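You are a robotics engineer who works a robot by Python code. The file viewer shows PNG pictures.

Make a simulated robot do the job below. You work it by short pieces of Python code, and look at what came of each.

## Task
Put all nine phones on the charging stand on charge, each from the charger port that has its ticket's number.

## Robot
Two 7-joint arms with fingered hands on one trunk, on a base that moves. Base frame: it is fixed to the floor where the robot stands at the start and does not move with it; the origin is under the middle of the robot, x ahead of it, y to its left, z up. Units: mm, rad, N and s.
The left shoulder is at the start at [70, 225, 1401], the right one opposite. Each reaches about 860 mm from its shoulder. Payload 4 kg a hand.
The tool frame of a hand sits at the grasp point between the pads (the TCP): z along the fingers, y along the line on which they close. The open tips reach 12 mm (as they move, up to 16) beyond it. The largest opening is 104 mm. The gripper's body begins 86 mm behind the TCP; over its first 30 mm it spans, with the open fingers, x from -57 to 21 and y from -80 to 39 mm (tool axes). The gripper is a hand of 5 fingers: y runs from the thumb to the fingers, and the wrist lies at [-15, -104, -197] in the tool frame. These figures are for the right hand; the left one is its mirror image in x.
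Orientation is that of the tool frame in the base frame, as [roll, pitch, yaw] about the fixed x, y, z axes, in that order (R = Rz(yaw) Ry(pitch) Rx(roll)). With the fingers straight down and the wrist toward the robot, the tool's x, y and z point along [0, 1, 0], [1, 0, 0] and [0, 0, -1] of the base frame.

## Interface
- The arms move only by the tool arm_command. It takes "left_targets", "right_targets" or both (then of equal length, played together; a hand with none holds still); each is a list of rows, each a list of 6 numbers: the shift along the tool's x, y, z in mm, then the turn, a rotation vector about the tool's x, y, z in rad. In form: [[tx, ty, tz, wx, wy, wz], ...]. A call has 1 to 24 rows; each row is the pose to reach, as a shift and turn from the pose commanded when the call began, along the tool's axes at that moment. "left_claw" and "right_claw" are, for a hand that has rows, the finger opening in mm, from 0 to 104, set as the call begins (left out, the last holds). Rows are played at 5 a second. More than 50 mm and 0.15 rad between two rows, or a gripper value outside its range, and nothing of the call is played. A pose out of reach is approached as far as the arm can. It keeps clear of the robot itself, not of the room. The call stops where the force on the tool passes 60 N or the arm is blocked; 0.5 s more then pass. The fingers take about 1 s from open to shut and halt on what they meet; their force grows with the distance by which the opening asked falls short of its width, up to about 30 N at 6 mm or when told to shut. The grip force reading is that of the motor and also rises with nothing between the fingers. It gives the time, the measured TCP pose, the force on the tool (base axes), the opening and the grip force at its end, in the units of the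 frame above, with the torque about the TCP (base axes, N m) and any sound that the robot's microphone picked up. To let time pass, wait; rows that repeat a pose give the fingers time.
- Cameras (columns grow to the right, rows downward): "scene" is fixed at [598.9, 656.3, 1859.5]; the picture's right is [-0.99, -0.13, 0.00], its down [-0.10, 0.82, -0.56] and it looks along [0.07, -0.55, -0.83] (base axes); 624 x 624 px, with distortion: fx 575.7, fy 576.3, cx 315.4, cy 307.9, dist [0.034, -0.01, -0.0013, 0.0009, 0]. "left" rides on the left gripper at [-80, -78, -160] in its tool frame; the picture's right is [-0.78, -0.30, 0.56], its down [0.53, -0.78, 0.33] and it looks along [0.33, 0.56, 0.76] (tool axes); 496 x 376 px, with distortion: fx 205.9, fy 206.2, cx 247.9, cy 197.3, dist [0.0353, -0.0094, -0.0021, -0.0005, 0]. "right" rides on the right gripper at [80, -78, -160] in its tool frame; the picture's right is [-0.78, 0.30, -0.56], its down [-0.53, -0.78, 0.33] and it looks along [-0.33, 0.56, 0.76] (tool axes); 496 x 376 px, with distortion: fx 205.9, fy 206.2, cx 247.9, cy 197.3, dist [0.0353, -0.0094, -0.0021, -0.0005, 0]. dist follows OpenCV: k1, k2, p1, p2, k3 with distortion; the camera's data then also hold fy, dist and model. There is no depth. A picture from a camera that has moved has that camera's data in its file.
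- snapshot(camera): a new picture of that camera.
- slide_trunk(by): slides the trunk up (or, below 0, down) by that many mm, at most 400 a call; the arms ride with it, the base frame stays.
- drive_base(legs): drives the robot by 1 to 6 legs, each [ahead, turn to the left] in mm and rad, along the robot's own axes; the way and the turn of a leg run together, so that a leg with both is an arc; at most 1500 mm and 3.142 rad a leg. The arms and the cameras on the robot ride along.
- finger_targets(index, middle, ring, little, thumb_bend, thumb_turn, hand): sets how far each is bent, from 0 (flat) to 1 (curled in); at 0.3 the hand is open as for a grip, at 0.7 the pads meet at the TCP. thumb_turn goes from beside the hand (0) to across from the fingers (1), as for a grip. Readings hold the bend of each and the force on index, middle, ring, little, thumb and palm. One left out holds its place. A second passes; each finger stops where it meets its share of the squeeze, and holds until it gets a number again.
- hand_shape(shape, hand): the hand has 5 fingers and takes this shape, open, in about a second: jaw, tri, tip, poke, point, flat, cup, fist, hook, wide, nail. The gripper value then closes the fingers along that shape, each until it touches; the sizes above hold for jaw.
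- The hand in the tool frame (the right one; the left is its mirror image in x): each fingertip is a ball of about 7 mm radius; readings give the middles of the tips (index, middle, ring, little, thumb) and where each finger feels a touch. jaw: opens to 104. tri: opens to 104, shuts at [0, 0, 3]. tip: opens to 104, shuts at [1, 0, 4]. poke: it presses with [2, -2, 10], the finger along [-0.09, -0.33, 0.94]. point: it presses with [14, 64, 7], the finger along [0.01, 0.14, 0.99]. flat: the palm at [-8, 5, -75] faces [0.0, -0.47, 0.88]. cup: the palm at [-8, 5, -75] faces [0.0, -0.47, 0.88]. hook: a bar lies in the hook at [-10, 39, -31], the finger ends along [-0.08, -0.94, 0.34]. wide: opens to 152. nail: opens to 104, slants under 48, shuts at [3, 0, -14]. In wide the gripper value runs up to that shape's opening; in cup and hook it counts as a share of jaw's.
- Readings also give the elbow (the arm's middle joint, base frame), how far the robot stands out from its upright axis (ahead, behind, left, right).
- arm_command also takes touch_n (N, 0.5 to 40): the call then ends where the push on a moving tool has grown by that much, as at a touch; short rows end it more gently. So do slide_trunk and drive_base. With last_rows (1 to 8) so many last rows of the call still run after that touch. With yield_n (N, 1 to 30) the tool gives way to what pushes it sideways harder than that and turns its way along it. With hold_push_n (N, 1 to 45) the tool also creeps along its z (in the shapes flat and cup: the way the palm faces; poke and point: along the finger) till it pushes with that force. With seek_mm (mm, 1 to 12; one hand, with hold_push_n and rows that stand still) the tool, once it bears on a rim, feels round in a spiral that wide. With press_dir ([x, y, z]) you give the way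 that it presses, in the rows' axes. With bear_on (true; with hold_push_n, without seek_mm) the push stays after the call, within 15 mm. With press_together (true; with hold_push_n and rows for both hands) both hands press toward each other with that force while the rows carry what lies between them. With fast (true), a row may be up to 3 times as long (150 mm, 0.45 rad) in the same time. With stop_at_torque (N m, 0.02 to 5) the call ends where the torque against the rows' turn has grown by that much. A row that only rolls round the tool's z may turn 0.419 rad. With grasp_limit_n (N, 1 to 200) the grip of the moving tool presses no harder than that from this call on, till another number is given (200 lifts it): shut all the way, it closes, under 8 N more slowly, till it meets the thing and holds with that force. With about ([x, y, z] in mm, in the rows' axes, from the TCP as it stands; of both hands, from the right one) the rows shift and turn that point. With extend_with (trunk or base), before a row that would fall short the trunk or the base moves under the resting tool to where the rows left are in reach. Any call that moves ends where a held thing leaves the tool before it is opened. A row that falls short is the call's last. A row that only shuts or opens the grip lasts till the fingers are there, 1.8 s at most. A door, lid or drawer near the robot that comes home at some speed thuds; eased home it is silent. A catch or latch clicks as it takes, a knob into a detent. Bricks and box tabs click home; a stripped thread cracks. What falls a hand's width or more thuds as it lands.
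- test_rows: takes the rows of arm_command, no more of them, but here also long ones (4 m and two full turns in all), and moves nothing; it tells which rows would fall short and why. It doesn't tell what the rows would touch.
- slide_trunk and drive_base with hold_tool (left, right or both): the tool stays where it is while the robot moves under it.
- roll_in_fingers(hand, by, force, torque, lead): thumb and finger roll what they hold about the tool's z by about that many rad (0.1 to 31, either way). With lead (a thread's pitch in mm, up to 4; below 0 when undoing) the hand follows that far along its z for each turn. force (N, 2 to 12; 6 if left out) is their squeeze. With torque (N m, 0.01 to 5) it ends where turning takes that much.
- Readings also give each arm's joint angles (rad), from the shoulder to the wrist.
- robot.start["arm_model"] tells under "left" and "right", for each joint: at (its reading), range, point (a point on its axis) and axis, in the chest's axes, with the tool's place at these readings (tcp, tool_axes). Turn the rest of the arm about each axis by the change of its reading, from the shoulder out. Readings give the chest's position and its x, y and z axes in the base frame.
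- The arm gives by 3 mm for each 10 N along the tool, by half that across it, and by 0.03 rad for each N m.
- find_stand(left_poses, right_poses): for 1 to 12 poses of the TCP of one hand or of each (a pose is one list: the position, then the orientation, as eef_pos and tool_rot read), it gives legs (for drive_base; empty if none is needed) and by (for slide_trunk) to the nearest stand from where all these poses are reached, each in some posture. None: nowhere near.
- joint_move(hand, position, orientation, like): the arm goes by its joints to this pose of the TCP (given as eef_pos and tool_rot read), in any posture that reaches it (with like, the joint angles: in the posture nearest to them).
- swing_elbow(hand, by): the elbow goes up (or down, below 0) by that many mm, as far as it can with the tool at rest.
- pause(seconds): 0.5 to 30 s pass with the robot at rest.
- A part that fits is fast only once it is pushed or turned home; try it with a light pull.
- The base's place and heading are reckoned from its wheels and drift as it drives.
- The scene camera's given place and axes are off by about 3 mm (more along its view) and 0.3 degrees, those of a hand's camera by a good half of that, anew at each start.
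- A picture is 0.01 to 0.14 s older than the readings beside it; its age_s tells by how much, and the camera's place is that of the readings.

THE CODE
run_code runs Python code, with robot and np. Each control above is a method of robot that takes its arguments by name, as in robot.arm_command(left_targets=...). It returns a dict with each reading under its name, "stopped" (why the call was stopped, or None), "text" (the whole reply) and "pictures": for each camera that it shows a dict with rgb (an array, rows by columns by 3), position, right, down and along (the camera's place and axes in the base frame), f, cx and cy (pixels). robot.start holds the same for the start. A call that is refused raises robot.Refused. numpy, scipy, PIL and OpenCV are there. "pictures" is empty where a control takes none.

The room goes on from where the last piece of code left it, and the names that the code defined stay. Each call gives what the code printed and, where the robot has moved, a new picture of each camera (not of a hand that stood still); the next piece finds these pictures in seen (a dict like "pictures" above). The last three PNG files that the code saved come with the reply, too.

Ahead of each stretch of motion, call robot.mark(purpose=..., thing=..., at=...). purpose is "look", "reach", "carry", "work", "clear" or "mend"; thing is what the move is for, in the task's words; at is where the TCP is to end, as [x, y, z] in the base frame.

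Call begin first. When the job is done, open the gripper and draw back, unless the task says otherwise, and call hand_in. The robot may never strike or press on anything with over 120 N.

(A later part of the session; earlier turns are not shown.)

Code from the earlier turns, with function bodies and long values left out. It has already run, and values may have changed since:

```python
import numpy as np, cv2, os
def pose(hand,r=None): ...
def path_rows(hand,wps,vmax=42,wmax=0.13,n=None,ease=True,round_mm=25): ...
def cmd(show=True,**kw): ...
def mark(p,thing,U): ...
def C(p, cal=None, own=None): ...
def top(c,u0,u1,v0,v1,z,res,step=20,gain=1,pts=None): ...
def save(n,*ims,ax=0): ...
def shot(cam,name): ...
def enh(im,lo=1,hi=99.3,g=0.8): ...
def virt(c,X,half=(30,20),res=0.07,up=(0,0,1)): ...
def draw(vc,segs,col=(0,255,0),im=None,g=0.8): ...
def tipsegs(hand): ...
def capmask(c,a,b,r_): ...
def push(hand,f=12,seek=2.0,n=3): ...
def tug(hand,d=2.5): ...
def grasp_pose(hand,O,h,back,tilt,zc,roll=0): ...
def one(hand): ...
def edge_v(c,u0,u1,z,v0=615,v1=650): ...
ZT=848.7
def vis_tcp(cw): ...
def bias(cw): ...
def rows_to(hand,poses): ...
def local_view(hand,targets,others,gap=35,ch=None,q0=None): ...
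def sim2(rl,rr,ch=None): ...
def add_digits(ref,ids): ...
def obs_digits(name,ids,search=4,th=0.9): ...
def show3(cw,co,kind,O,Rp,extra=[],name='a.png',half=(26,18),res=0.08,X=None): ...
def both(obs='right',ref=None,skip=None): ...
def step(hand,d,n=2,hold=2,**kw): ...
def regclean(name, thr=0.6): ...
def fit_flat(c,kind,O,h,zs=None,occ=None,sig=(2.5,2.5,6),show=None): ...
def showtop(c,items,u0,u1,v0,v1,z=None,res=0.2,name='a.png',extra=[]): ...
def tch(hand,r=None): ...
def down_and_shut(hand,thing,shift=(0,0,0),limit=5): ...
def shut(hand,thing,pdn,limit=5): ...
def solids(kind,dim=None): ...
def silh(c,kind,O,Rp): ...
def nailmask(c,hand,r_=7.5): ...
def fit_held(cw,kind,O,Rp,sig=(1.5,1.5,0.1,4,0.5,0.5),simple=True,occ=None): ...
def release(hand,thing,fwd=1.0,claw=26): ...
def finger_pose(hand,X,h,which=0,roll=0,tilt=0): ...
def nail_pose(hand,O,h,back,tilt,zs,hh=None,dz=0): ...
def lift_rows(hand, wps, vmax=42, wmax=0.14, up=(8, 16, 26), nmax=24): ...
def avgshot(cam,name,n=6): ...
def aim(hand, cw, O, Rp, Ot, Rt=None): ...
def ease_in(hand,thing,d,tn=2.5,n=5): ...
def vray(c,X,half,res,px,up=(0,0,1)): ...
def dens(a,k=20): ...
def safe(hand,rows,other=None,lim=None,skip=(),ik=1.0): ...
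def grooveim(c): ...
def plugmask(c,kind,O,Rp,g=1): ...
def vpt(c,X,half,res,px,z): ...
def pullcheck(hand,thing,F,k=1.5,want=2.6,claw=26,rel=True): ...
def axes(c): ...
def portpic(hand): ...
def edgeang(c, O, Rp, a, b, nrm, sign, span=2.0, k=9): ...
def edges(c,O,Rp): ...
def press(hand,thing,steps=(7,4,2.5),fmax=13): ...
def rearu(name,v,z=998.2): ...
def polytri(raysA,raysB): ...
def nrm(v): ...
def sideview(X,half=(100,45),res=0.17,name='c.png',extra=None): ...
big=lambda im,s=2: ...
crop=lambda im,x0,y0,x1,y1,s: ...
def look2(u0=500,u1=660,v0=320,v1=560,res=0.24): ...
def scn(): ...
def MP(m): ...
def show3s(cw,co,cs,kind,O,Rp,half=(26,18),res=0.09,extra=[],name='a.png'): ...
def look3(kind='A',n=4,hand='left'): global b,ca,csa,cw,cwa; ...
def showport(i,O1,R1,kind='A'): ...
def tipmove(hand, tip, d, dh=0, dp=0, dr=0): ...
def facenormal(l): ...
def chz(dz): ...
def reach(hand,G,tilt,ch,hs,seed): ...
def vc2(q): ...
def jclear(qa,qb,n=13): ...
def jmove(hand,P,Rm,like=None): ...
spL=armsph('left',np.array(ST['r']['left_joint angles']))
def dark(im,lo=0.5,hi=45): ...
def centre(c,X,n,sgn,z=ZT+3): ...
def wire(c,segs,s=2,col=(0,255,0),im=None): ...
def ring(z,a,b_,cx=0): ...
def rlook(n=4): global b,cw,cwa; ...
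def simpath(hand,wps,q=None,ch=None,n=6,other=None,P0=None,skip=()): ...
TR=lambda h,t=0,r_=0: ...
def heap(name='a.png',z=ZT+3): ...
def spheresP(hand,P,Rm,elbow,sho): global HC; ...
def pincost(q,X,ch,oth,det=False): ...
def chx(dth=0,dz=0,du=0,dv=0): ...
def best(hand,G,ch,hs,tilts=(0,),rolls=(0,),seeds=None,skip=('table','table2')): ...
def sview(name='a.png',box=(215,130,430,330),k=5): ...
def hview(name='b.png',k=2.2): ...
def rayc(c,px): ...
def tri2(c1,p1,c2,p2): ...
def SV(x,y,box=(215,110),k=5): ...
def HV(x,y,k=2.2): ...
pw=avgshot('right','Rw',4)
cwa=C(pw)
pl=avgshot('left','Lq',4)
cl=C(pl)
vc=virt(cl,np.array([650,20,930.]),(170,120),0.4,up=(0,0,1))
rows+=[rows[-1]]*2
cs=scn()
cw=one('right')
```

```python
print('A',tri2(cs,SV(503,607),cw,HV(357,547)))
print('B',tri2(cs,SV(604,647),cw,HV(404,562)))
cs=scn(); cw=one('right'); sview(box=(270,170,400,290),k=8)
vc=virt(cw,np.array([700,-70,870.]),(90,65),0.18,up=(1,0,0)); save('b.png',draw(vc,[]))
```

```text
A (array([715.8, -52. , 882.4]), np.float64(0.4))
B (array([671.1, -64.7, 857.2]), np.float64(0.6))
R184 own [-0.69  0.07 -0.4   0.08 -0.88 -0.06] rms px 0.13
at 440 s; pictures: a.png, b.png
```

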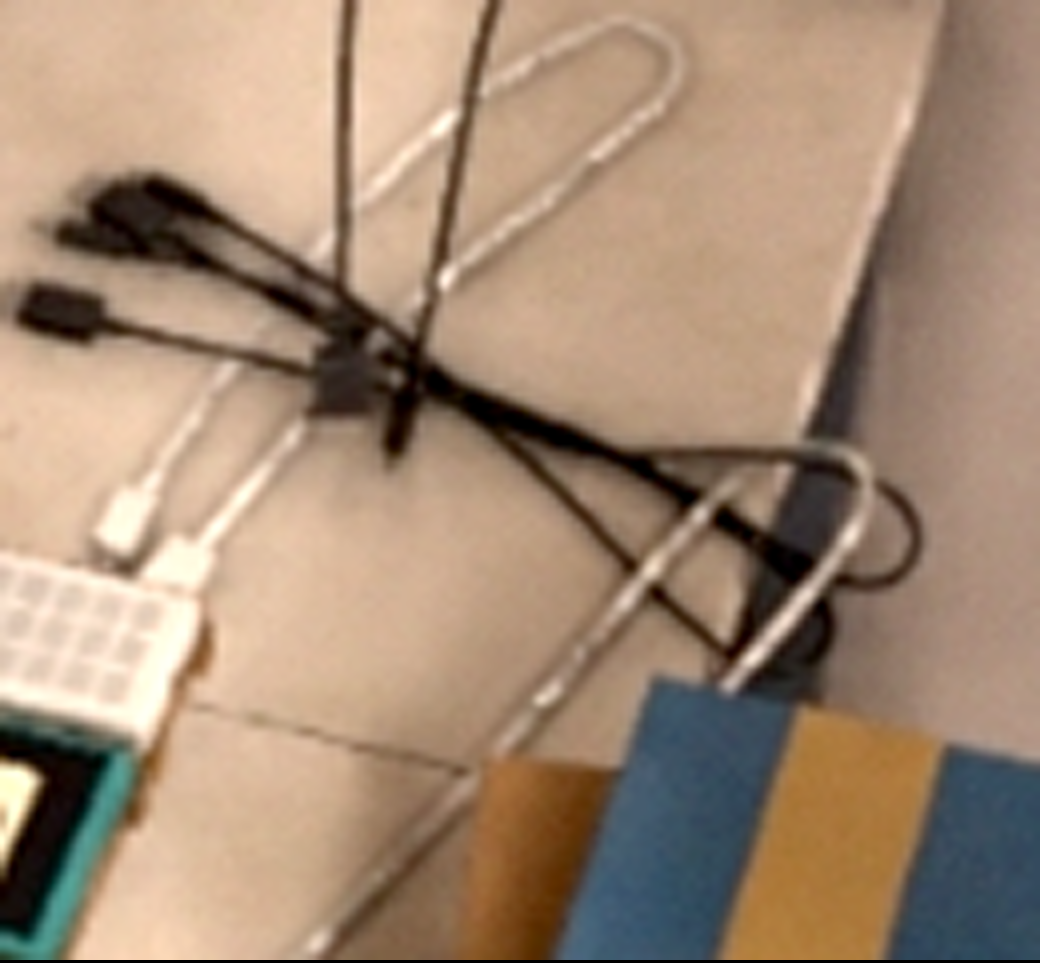

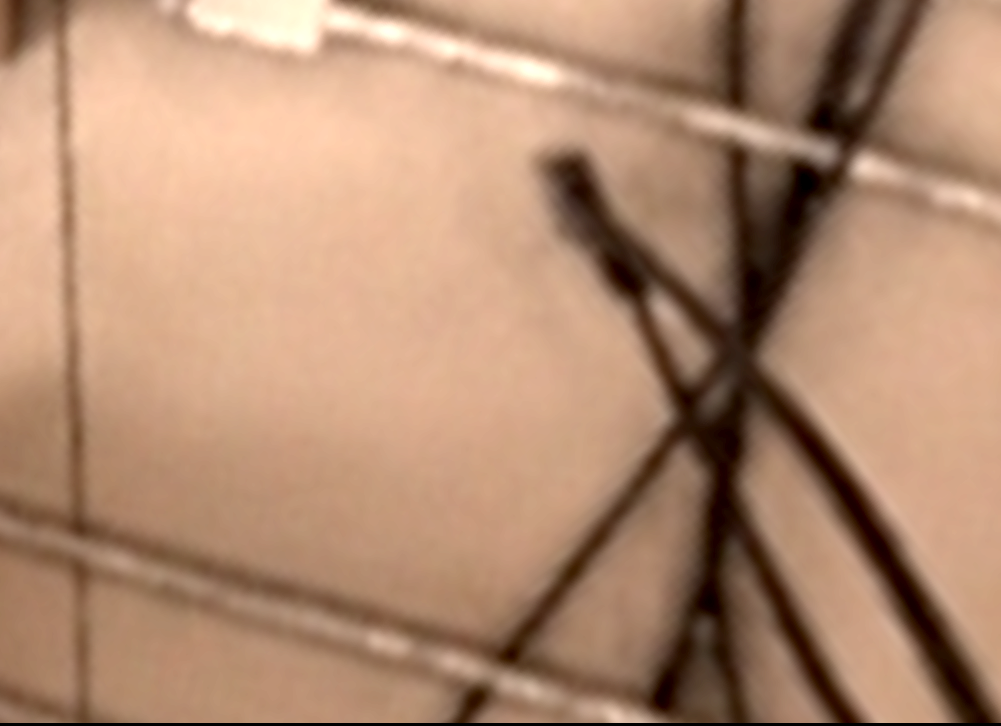

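```python
ims=[]
for i in range(6):
    p=shot('scene','Sx'); p['pre']=True; ims.append(cv2.resize(enh(p['rgb'][200:260,295:365],g=0.8),None,fx=5,fy=5,interpolation=cv2.INTER_CUBIC))
save('a.png',np.concatenate(ims[:3],1),np.concatenate(ims[3:],1))
cs=scn(); cw=one('right'); sview('b.png',box=(215,110,430,330)); hview('c.png')
```

```text
R186 own [-0.69  0.06 -0.41  0.1  -0.89 -0.06] rms px 0.14
at 445 s; pictures: a.png, b.png, c.png
```

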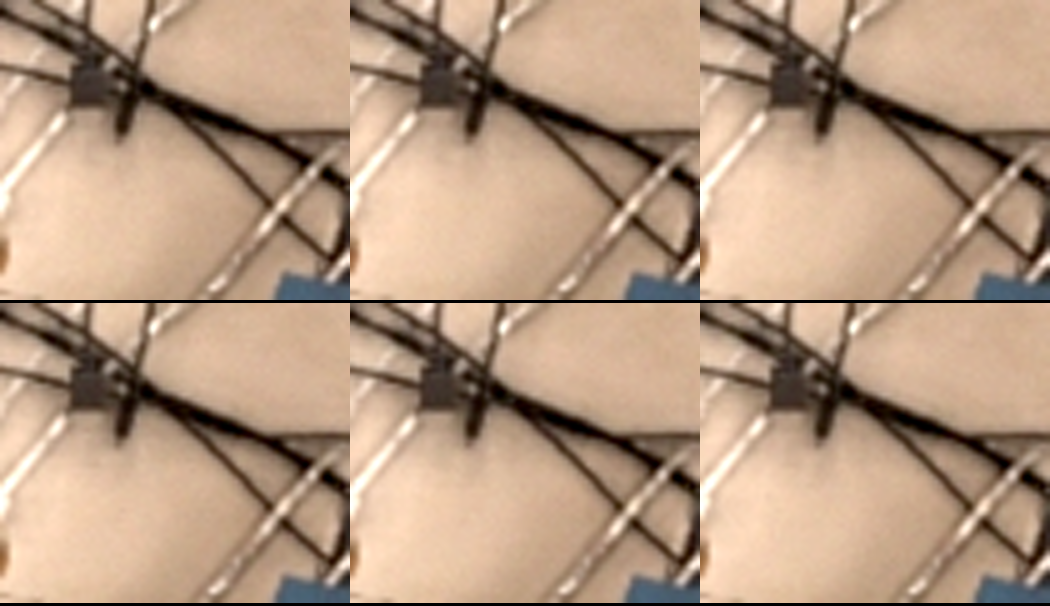

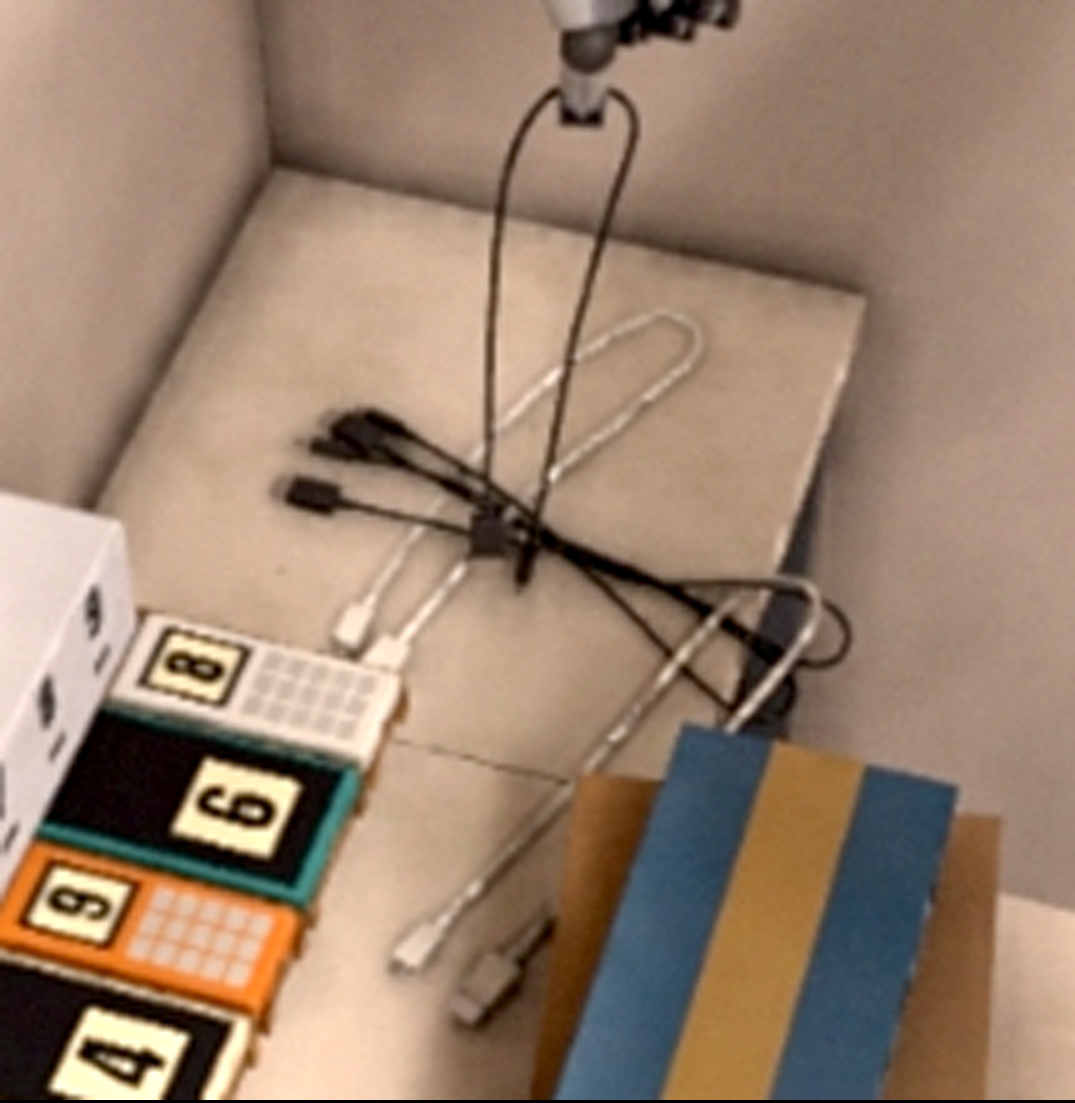

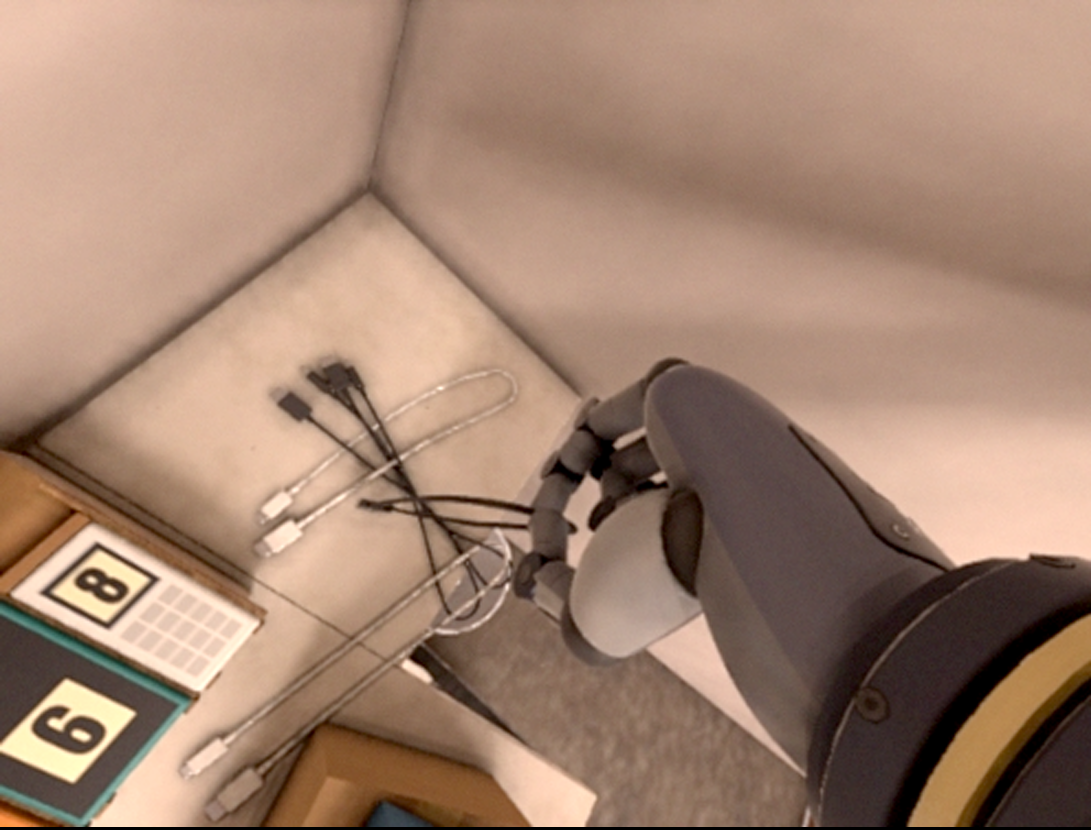

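```python
w=[([686,-93,1124],TR(8,0,12)),([678,-94,1123],TR(8,0,12)),([674,-95,1121],TR(8,0,12)),([673,-95,1116],TR(8,0,12)),([673,-93,1110],TR(8,0,12)),([676,-86,1105],TR(8,0,12)),
   ([688,-78,1104],TR(8,0,12)),([702,-70,1104],TR(8,0,12)),([710,-58,1100],TR(8,0,12)),([712,-35,1090],TR(8,0,12)),([708,-2,1075],TR(8,0,12)),([704,38,1056],TR(8,0,11)),([700,74,1031],TR(8,0,10))]
rows=rows_to('right',w)
r=cmd(right_targets=safe('right',rows,spL))
cs=scn(); cw=one('right'); sview(box=(215,110,430,330)); hview()
```

```text
right 13 rows; q [ 0.8   0.94 -1.14  2.    0.81 -1.92  2.48] {'ikerr': (-0.2, 1)}
t 451.3 stopped None
  right P [ 699.3   75.  1031.6] h/t/r [8.1 0.3 9.8] F [-0.3 -0.1  0.6] w 0.0 g 13.5 tips [5.1, 1.8, -15.3] [2.6, -6.0, -15.9] ff [0.1, 0.0, 0.0, 0.0, 0.0, 0.0] elb [ 523. -127. 1270.] q [ 0.85  0.95 -1.21  2.    0.83 -1.91  2.51]
  >> right joints allow a turn about the tool's z of: [0.524, -1.92]
R188 own [-0.72 -0.23 -0.85  0.14 -0.75  1.63] rms px 0.44
at 452 s; pictures: scene, right, a.png, b.png
```

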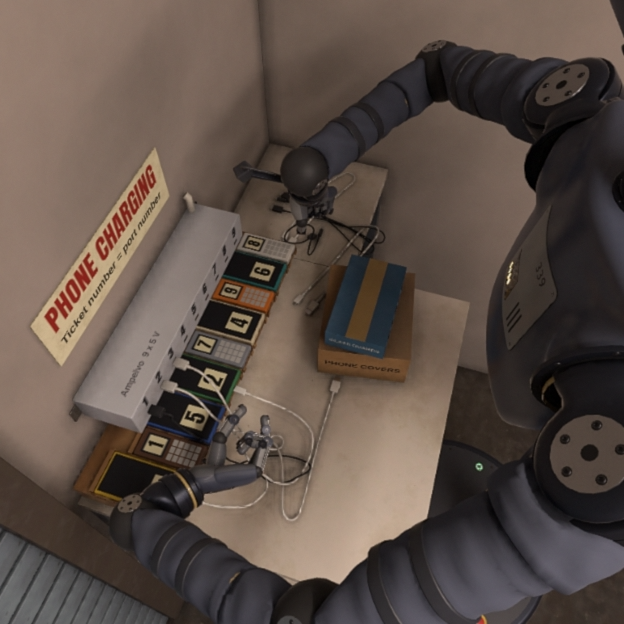

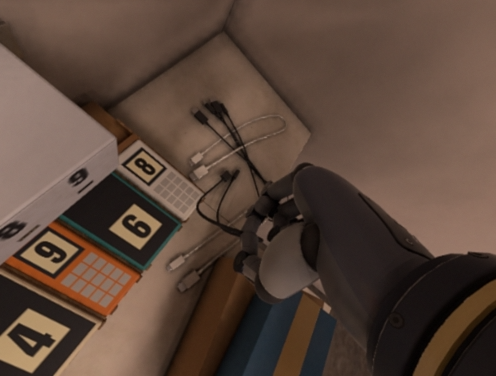

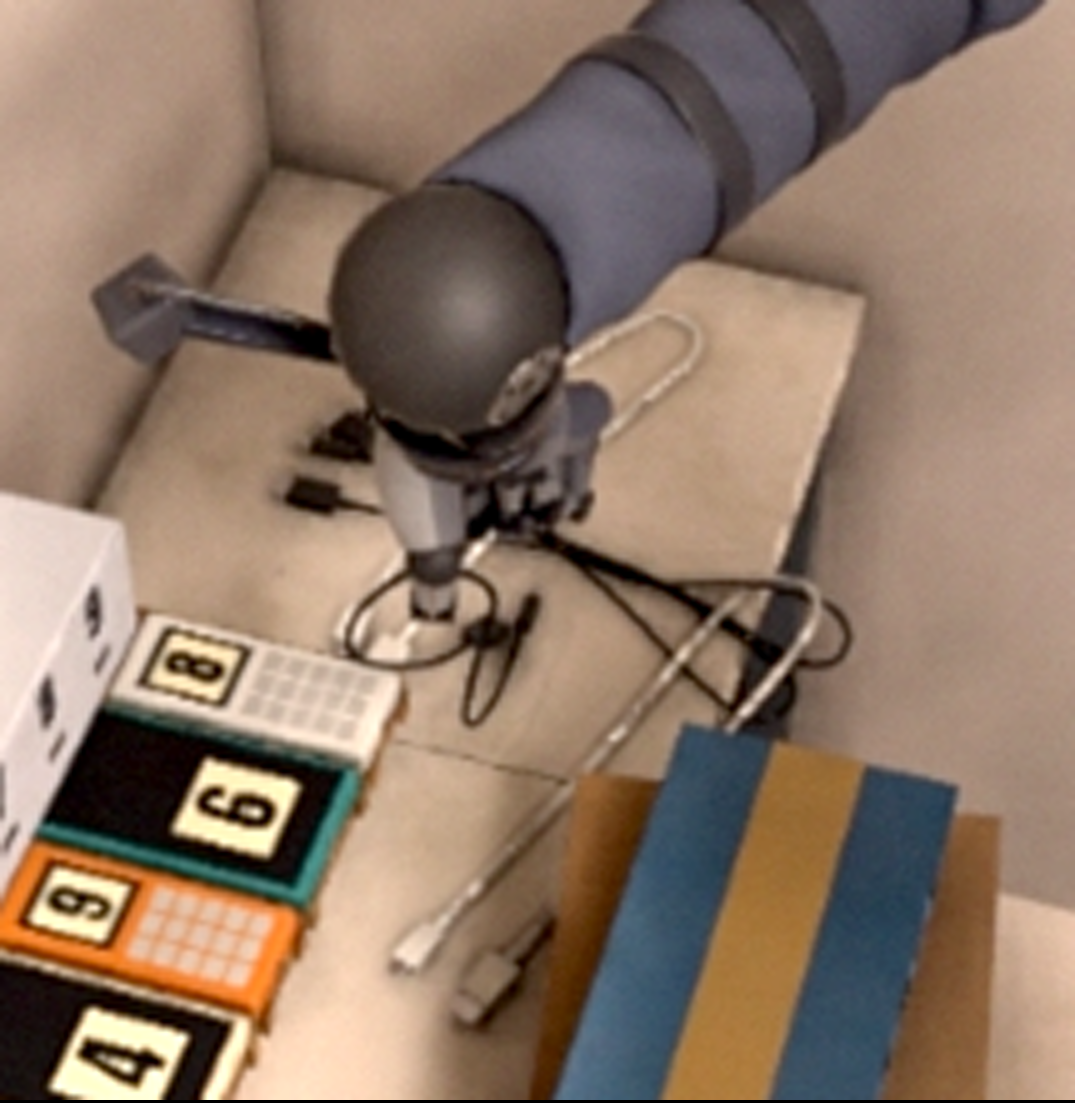

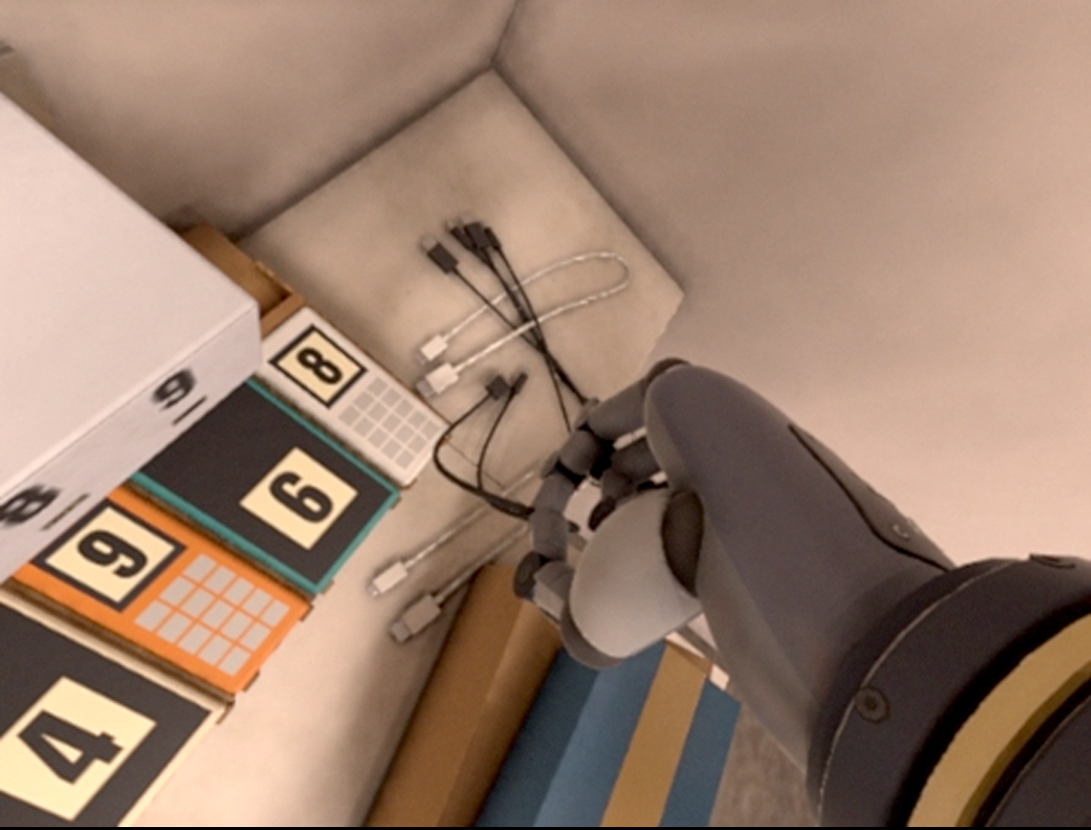

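```python
w=[([690,105,1000],TR(8,0,9)),([685,130,962],TR(8,0,7)),([688,147,925],TR(8,0,5)),([695,155,895],TR(8,0,2)),([698,158,876],TR(8,0,0))]
rows=path_rows('right',w,vmax=30)
r=cmd(right_targets=safe('right',rows,spL))
cs=scn(); cw=one('right'); sview(box=(215,130,430,330)); hview()
```

```text
right 8 rows; q [ 0.74  0.5  -1.44  1.51  0.54 -1.83  2.64] {'table': (32.3, 7), 'stand': (14.0, 7), 'charger': (34.2, 7), 'blue': (32.2, 4), 'brown': (9.0, 7), 'ikerr': (-0.0, 7)}
t 457.0 stopped None
  right P [697.9 158.  874.8] h/t/r [ 7.8 -0.5  0. ] F [ 0.1 -0.6  0. ] w 0.0 g 14.4 tips [5.1, 1.8, -15.3] [2.6, -6.0, -15.9] ff [0.1, 0.1, 0.1, 0.0, 0.0, 0.0] elb [ 549.   -8. 1180.] q [ 0.74  0.5  -1.44  1.51  0.55 -1.83  2.64]
  >> right joints allow a turn about the tool's z of: [0.698, -6.283]
R190 own [ 0.11 -0.02 -0.95 -1.54  0.15  1.12] rms px 0.44
at 458 s; pictures: scene, right, a.png, b.png
```

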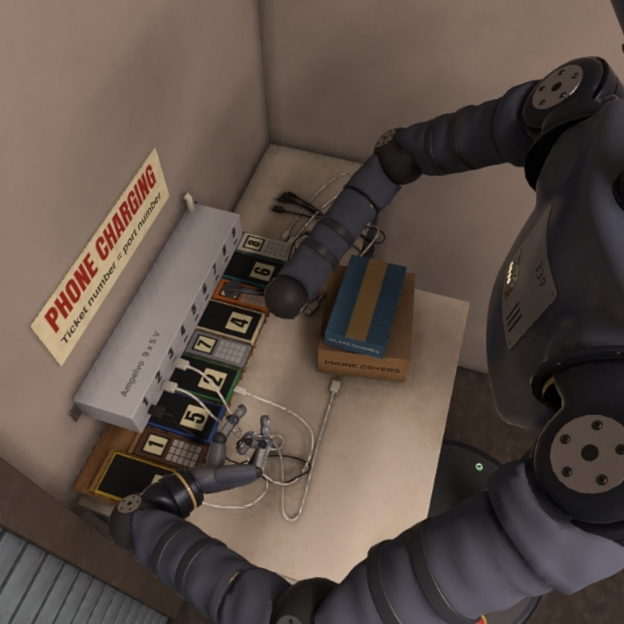

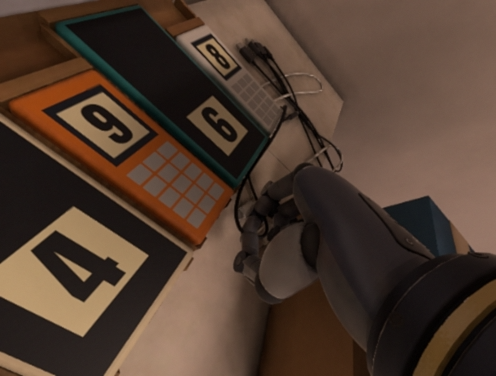

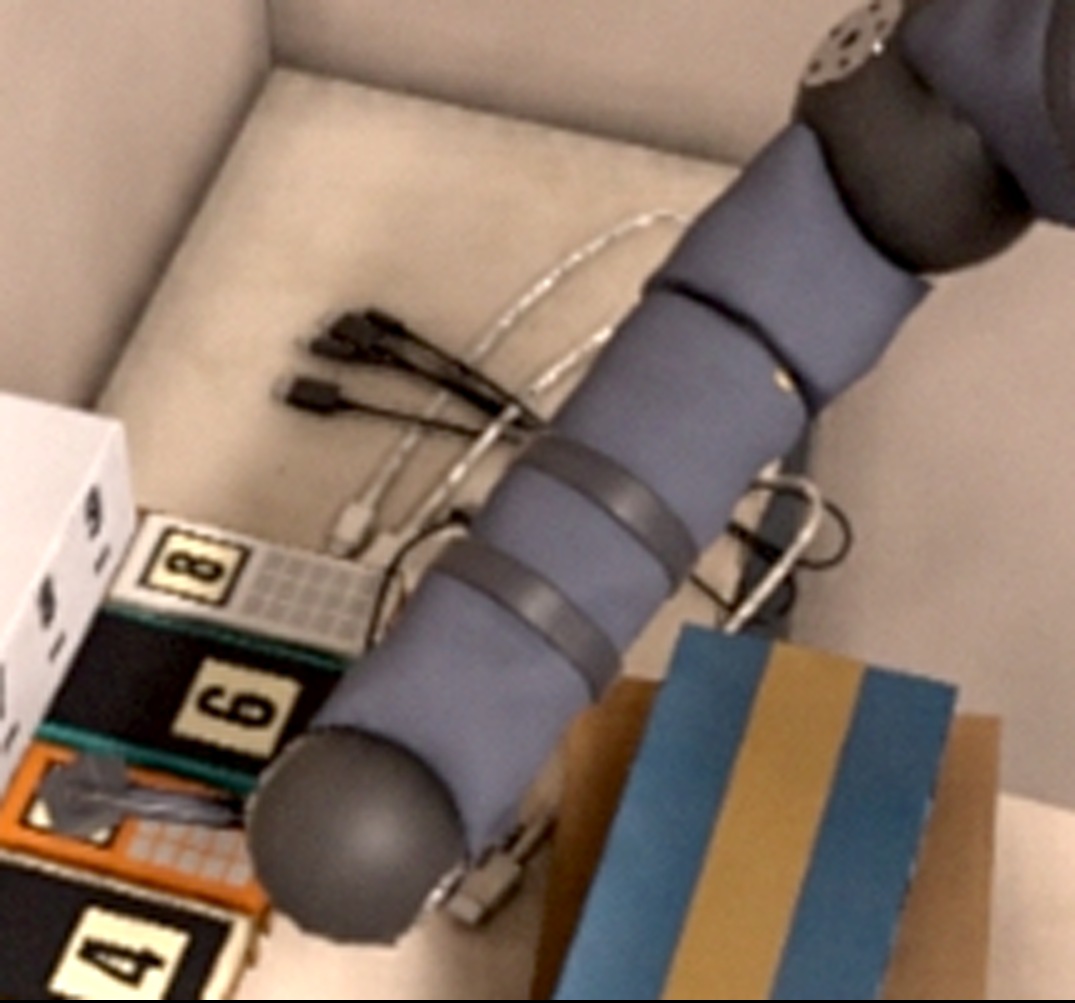

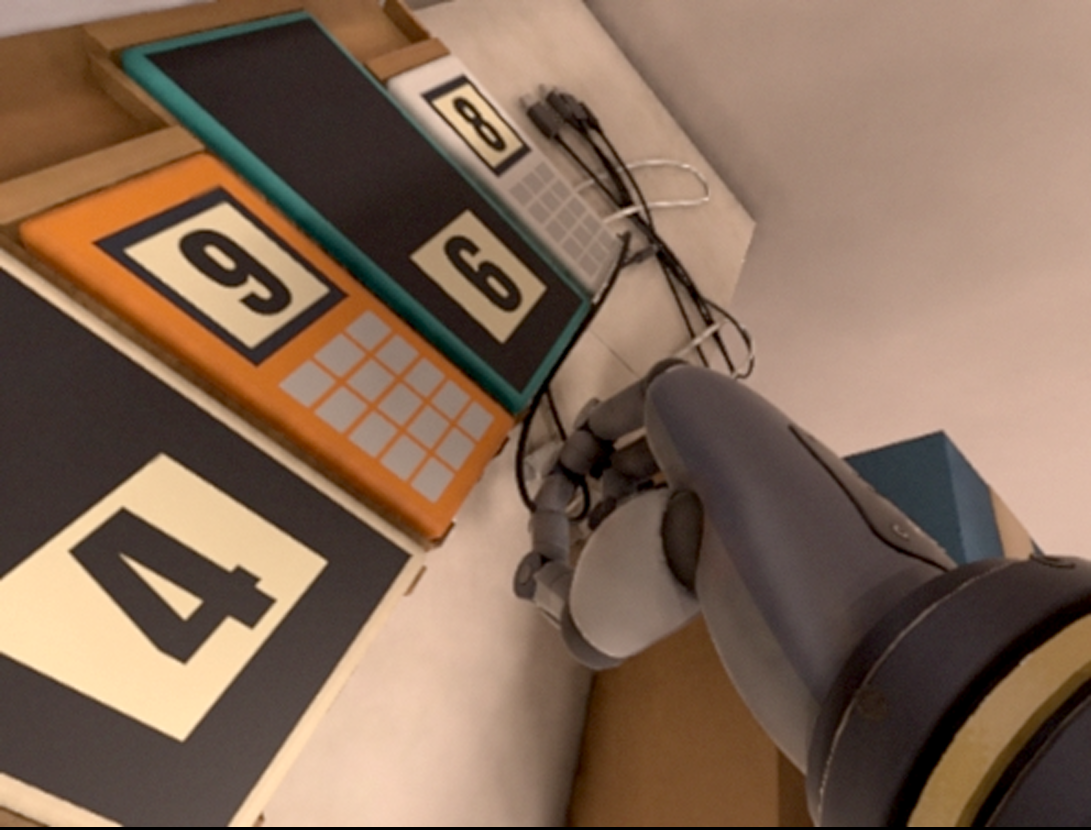

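```python
mark('mend','black cable',[675,160,922])
w=[([694,158,900],TR(-4,0,2)),([682,160,918],TR(-14,0,5)),([672,160,922],TR(-20,0,6))]
rows=path_rows('right',w,vmax=20)
r=cmd(right_targets=safe('right',rows,spL,lim=dict(blue=3,brown=3)))
cs=scn(); cw=one('right'); sview(box=(215,130,430,330)); hview()
```

```text
right 6 rows; q [ 0.66  0.54 -1.17  1.63  0.74 -2.01  3.  ] {'table': (37.4, 0), 'stand': (17.6, 0), 'charger': (30.3, 0), 'blue': (3.5, 5), 'brown': (6.1, 5), 'ikerr': (-0.4, 5)}
t 459.8 stopped None
  right P [672.3 159.7 922.6] h/t/r [-19.8  -0.    6.2] F [ 0.5 -0.1 -0.8] w 0.0 g 14.4 tips [5.1, 1.8, -15.3] [2.6, -6.0, -15.9] ff [0.0, 0.1, 0.1, 0.0, 0.0, 0.1] elb [ 535.  -28. 1177.] q [ 0.66  0.56 -1.18  1.65  0.75 -2.    3.01]
  >> right joints allow a turn about the tool's z of: [0.0, -6.283]
R192 own [ 0.37  0.16 -0.2  -0.46 -0.06  0.63] rms px 1.18
at 461 s; pictures: scene, right, a.png, b.png
```

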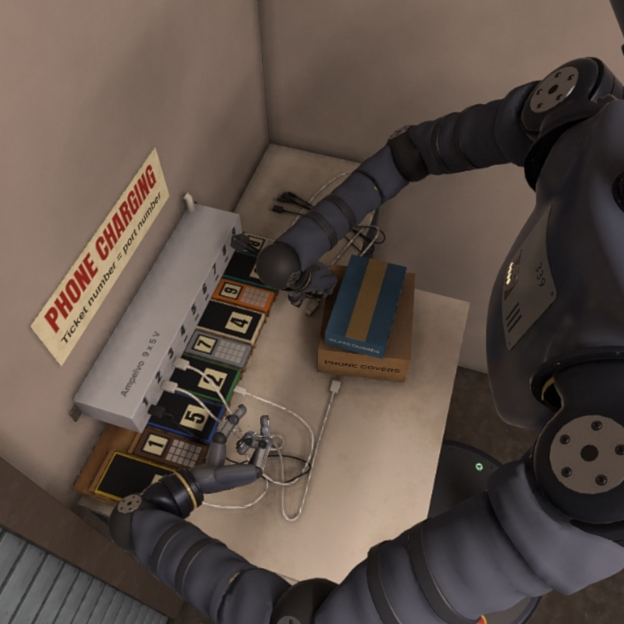

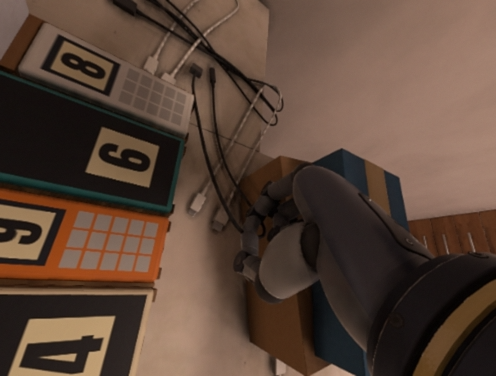

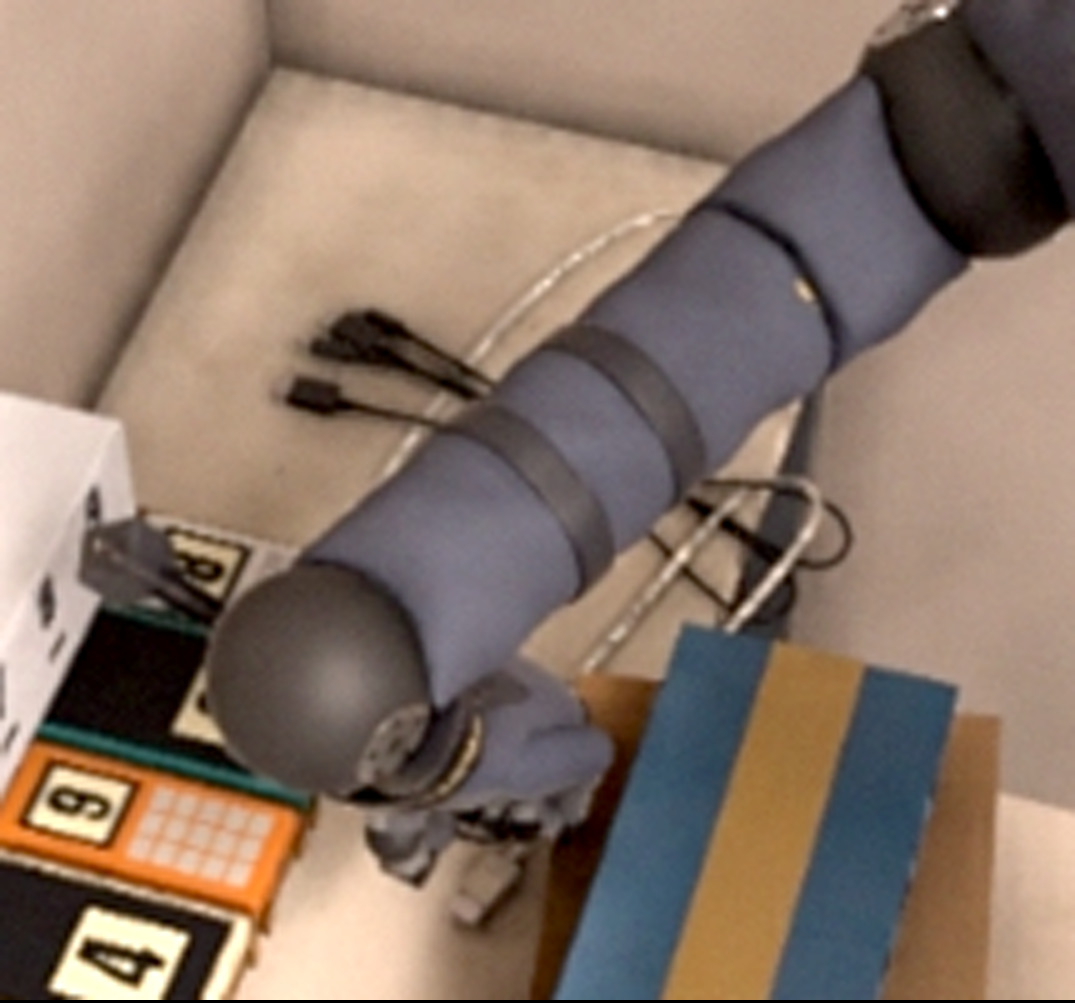

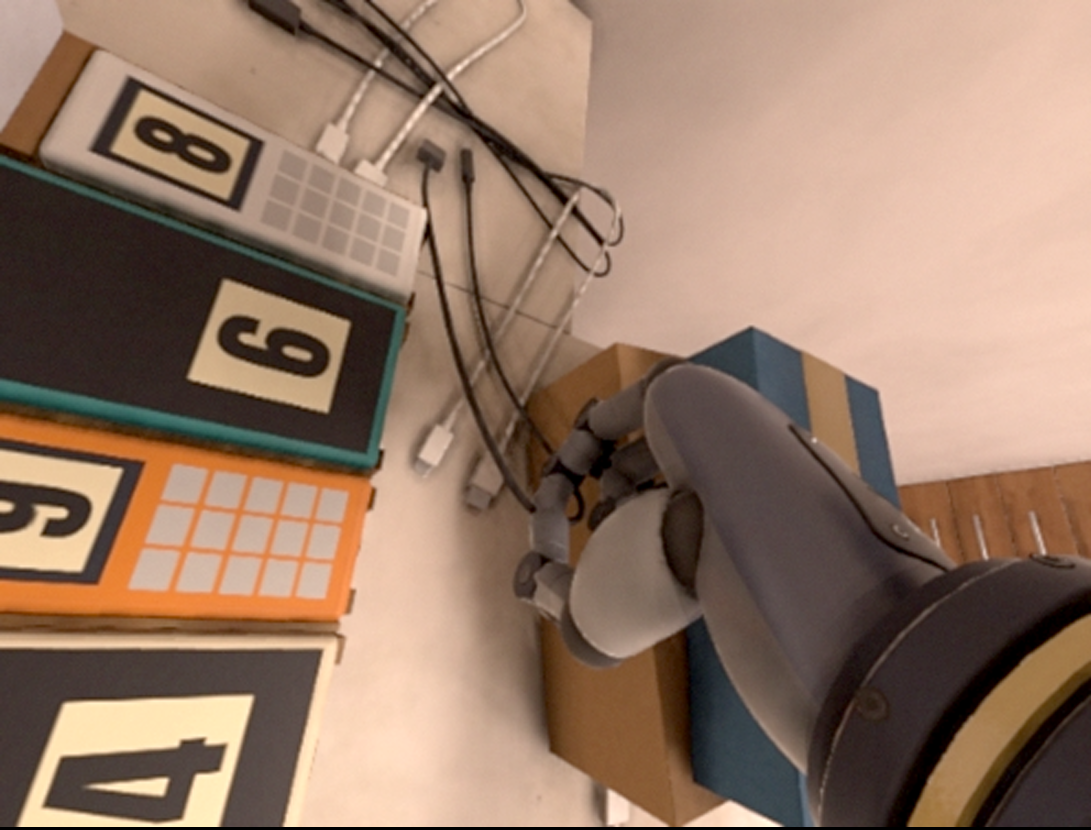

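```python
mark('carry','black cable',[697,158,872])
w=[([686,159,912],TR(-14,0,4)),([696,158,892],TR(-8,0,2)),([699,158,870],TR(-4,0,0))]
rows=path_rows('right',w,vmax=22)
r=cmd(right_targets=safe('right',rows,spL,lim=dict(blue=3,brown=1)),show=False)
mark('clear','black cable',[700,150,940])
P,Rm=pose('right')
rows=rows_to('right',[(P+[0,0,-3],Rm),(P+[0,0,-3],Rm),(P+[1,0,8],Rm),(P+[2,0,35],Rm),(P+[2,-4,65],Rm)])
r=cmd(right_targets=safe('right',rows,spL,lim=dict(blue=3,brown=0)),right_claw=28.)
cs=scn(); cw=one('right'); hview()
```

```text
right 5 rows; q [ 0.72  0.45 -1.37  1.4   0.6  -1.87  2.76] {'table': (26.4, 4), 'stand': (12.0, 4), 'charger': (14.5, 4), 'blue': (9.6, 0), 'brown': (5.1, 4), 'ikerr': (-0.2, 4)}
right 5 rows; q [ 0.8   0.54 -1.35  1.6   0.7  -2.01  2.79] {'table': (24.3, 0), 'stand': (11.8, 0), 'charger': (14.4, 0), 'blue': (34.3, 1), 'brown': (4.8, 0), 'ikerr': (-0.1, 2)}
t 464.0 stopped None
  right P [700.3 153.8 935.7] h/t/r [-4.2  0.3  0.1] F [0.4 0.3 0.1] w 28.3 g 0.1 tips [1.2, 20.5, -13.3] [1.8, -22.0, -14.5] ff [0.0, 0.1, 0.0, 0.0, 0.1, 0.0] elb [ 562.  -17. 1198.] q [ 0.79  0.54 -1.34  1.61  0.69 -2.01  2.79]
  >> right joints allow a turn about the tool's z of: [0.175, -2.793]
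R194 own [-0.83  0.02  0.08  0.67 -0.16 -0.09] rms px 0.29
at 465 s; pictures: scene, right, b.png
```

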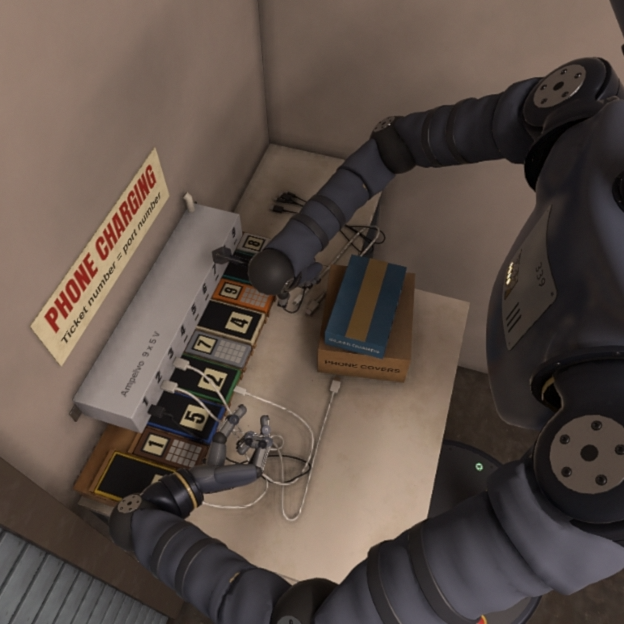

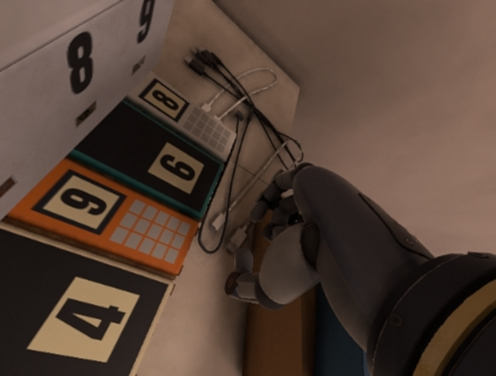

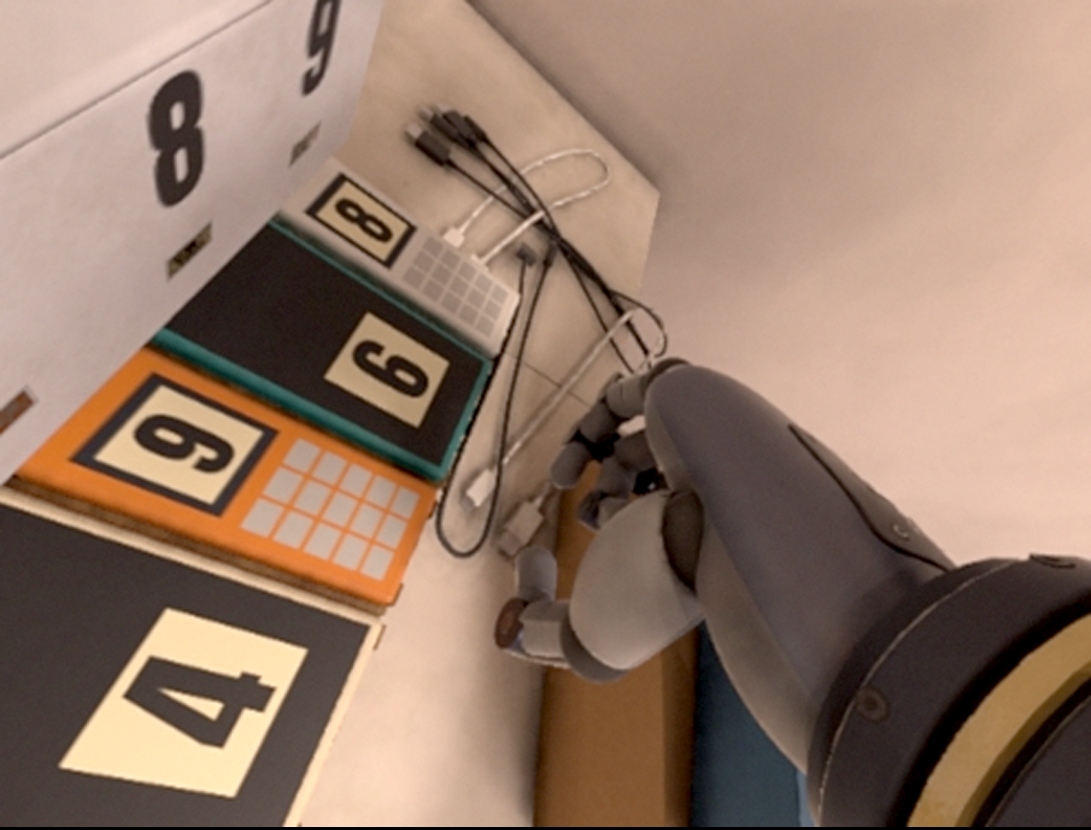

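```python
rlook(4)
save('a.png',enh(top(cwa,660,780,-130,10,ZT+4,0.15,step=10),g=0.9))
for hh in (-70,-78,-85):
    G,Rg=nail_pose('right',np.array([703,-85,852.]),-90,12.5,0,ZT,hh=hh); Rg=TR(hh,0,7)
    print(hh)
    q=simpath('right',[([700,60,950],TR(-15,0,4)),([700,-40,935],TR(-55,0,7)),(G+[0,0,35],Rg),(G,Rg)],other=spL)
```

```text
R195 own [-0.85 -0.    0.16  0.64 -0.14 -0.14] rms px 0.29
bias [ 0.7 -0.6  0.8]
-70
[700.  60. 950.] [-15.   0.   4.] [ 0.74  0.8  -1.22  1.7   0.8  -1.92  2.8 ] err 0.0 dq 0.04 {}
[700. -40. 935.] [-55.   0.   7.] [ 0.47  0.82 -0.68  1.45  0.86 -1.95  3.  ] err 0.2 dq 0.18 {}
[701. -72. 878.] [-70.  -0.   7.] [ 0.41  0.69 -0.5   1.15  0.74 -1.87  3.  ] err 0.0 dq 0.06 {'table2': 31}
[701. -72. 843.] [-70.  -0.   7.] [ 0.43  0.64 -0.53  1.02  0.7  -1.77  2.96] err 0.2 dq 0.02 {'table2': -2}
-78
[700.  60. 950.] [-15.   0.   4.] [ 0.74  0.8  -1.22  1.7   0.8  -1.92  2.8 ] err 0.0 dq 0.04 {}
[700. -40. 935.] [-55.   0.   7.] [ 0.47  0.82 -0.68  1.45  0.86 -1.95  3.  ] err 0.2 dq 0.18 {}
[702. -72. 878.] [-78.  -0.   7.] [ 0.37  0.58 -0.26  1.11  0.56 -1.94  3.  ] err 0.0 dq 0.08 {'table2': 31}
[702. -72. 843.] [-78.  -0.   7.] [ 0.4   0.54 -0.29  0.97  0.53 -1.84  2.97] err 0.2 dq 0.03 {'table2': -2}
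-85
[700.  60. 950.] [-15.   0.   4.] [ 0.74  0.8  -1.22  1.7   0.8  -1.92  2.8 ] err 0.0 dq 0.04 {}
[700. -40. 935.] [-55.   0.   7.] [ 0.47  0.82 -0.68  1.45  0.86 -1.95  3.  ] err 0.2 dq 0.18 {}
[702. -72. 878.] [-85.  -0.   7.] [ 0.37  0.49 -0.06  1.08  0.41 -1.99  3.  ] err 0.2 dq 0.12 {'table2': 31}
[702. -72. 843.] [-85.  -0.   7.] [ 0.4   0.46 -0.09  0.93  0.39 -1.88  2.98] err 0.2 dq 0.03 {'table2': -2}
at 469 s; pictures: a.png
```

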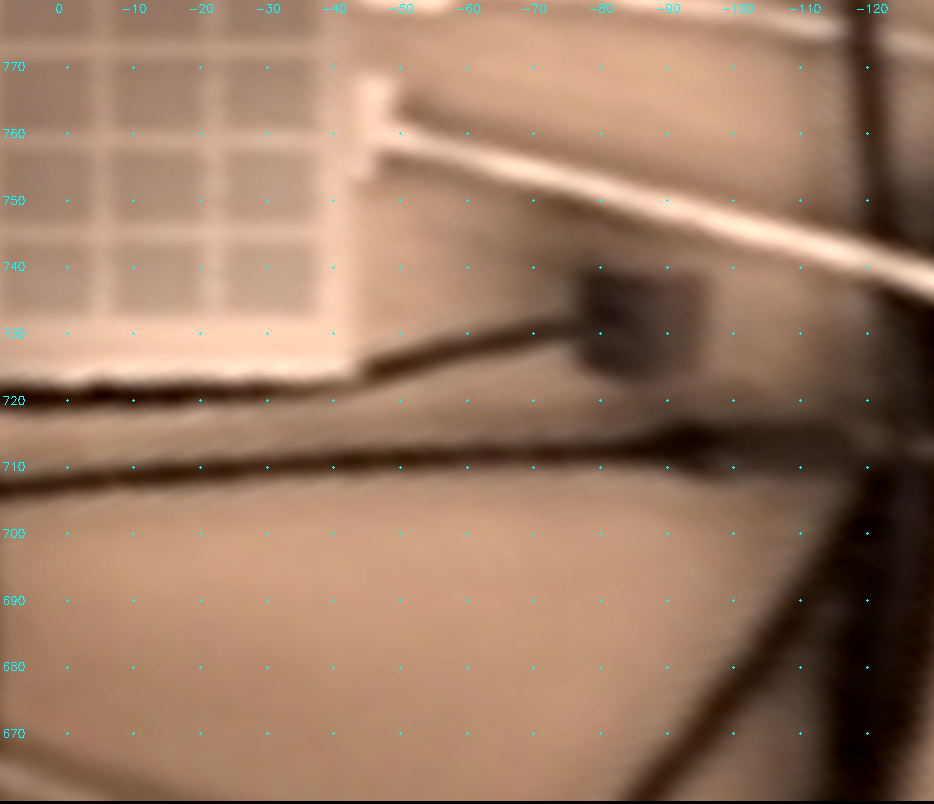

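```python
G,Rg=nail_pose('right',np.array([713,-115,852.]),-88,12.5,0,ZT,hh=-72); Rg=TR(-72,0,8)
mark('reach','barrel plug for phone 7',G)
rows=path_rows('right',[([698,60,955],TR(-15,0,4)),([700,-40,940],TR(-52,0,8)),(G+[-2,6,48],Rg)])
r=cmd(right_targets=safe('right',rows,spL),right_claw=18.)
rlook(4); cs=scn()
save('a.png',enh(top(cwa,660,780,-150,10,ZT+4,0.16,step=10),g=0.9)); hview()
pl=avgshot('left','Lq',4); cl=C(pl)
vc=virt(cl,np.array([725,80,890.]),(90,60),0.2,up=(0,0,1)); save('c.png',draw(vc,[]))
```

```text
right 12 rows; q [ 0.45  0.76 -0.54  1.13  0.82 -1.84  3.  ] {'table2': (44.7, 11), 'stand': (43.5, 0), 'blue': (41.1, 1), 'brown': (37.4, 0), 'ikerr': (-0.2, 7)}
t 472.3 stopped None
  right P [710.2 -96.4 890.7] h/t/r [-71.8  -0.1   7.9] F [-0.2 -0.1 -0.4] w 17.4 g 0.0 tips [2.4, 16.8, -12.9] [2.0, -17.4, -14.4] ff [0.1, 0.1, 0.0, 0.0, 0.0, 0.0] elb [ 485.  -99. 1191.] q [ 0.47  0.78 -0.6   1.13  0.87 -1.82  3.02]
  >> right joints allow a turn about the tool's z of: [0.349, -6.283]
bias [ 0.7 -0.8 -0.9]
at 477 s; pictures: scene, right, a.png, b.png, c.png
```

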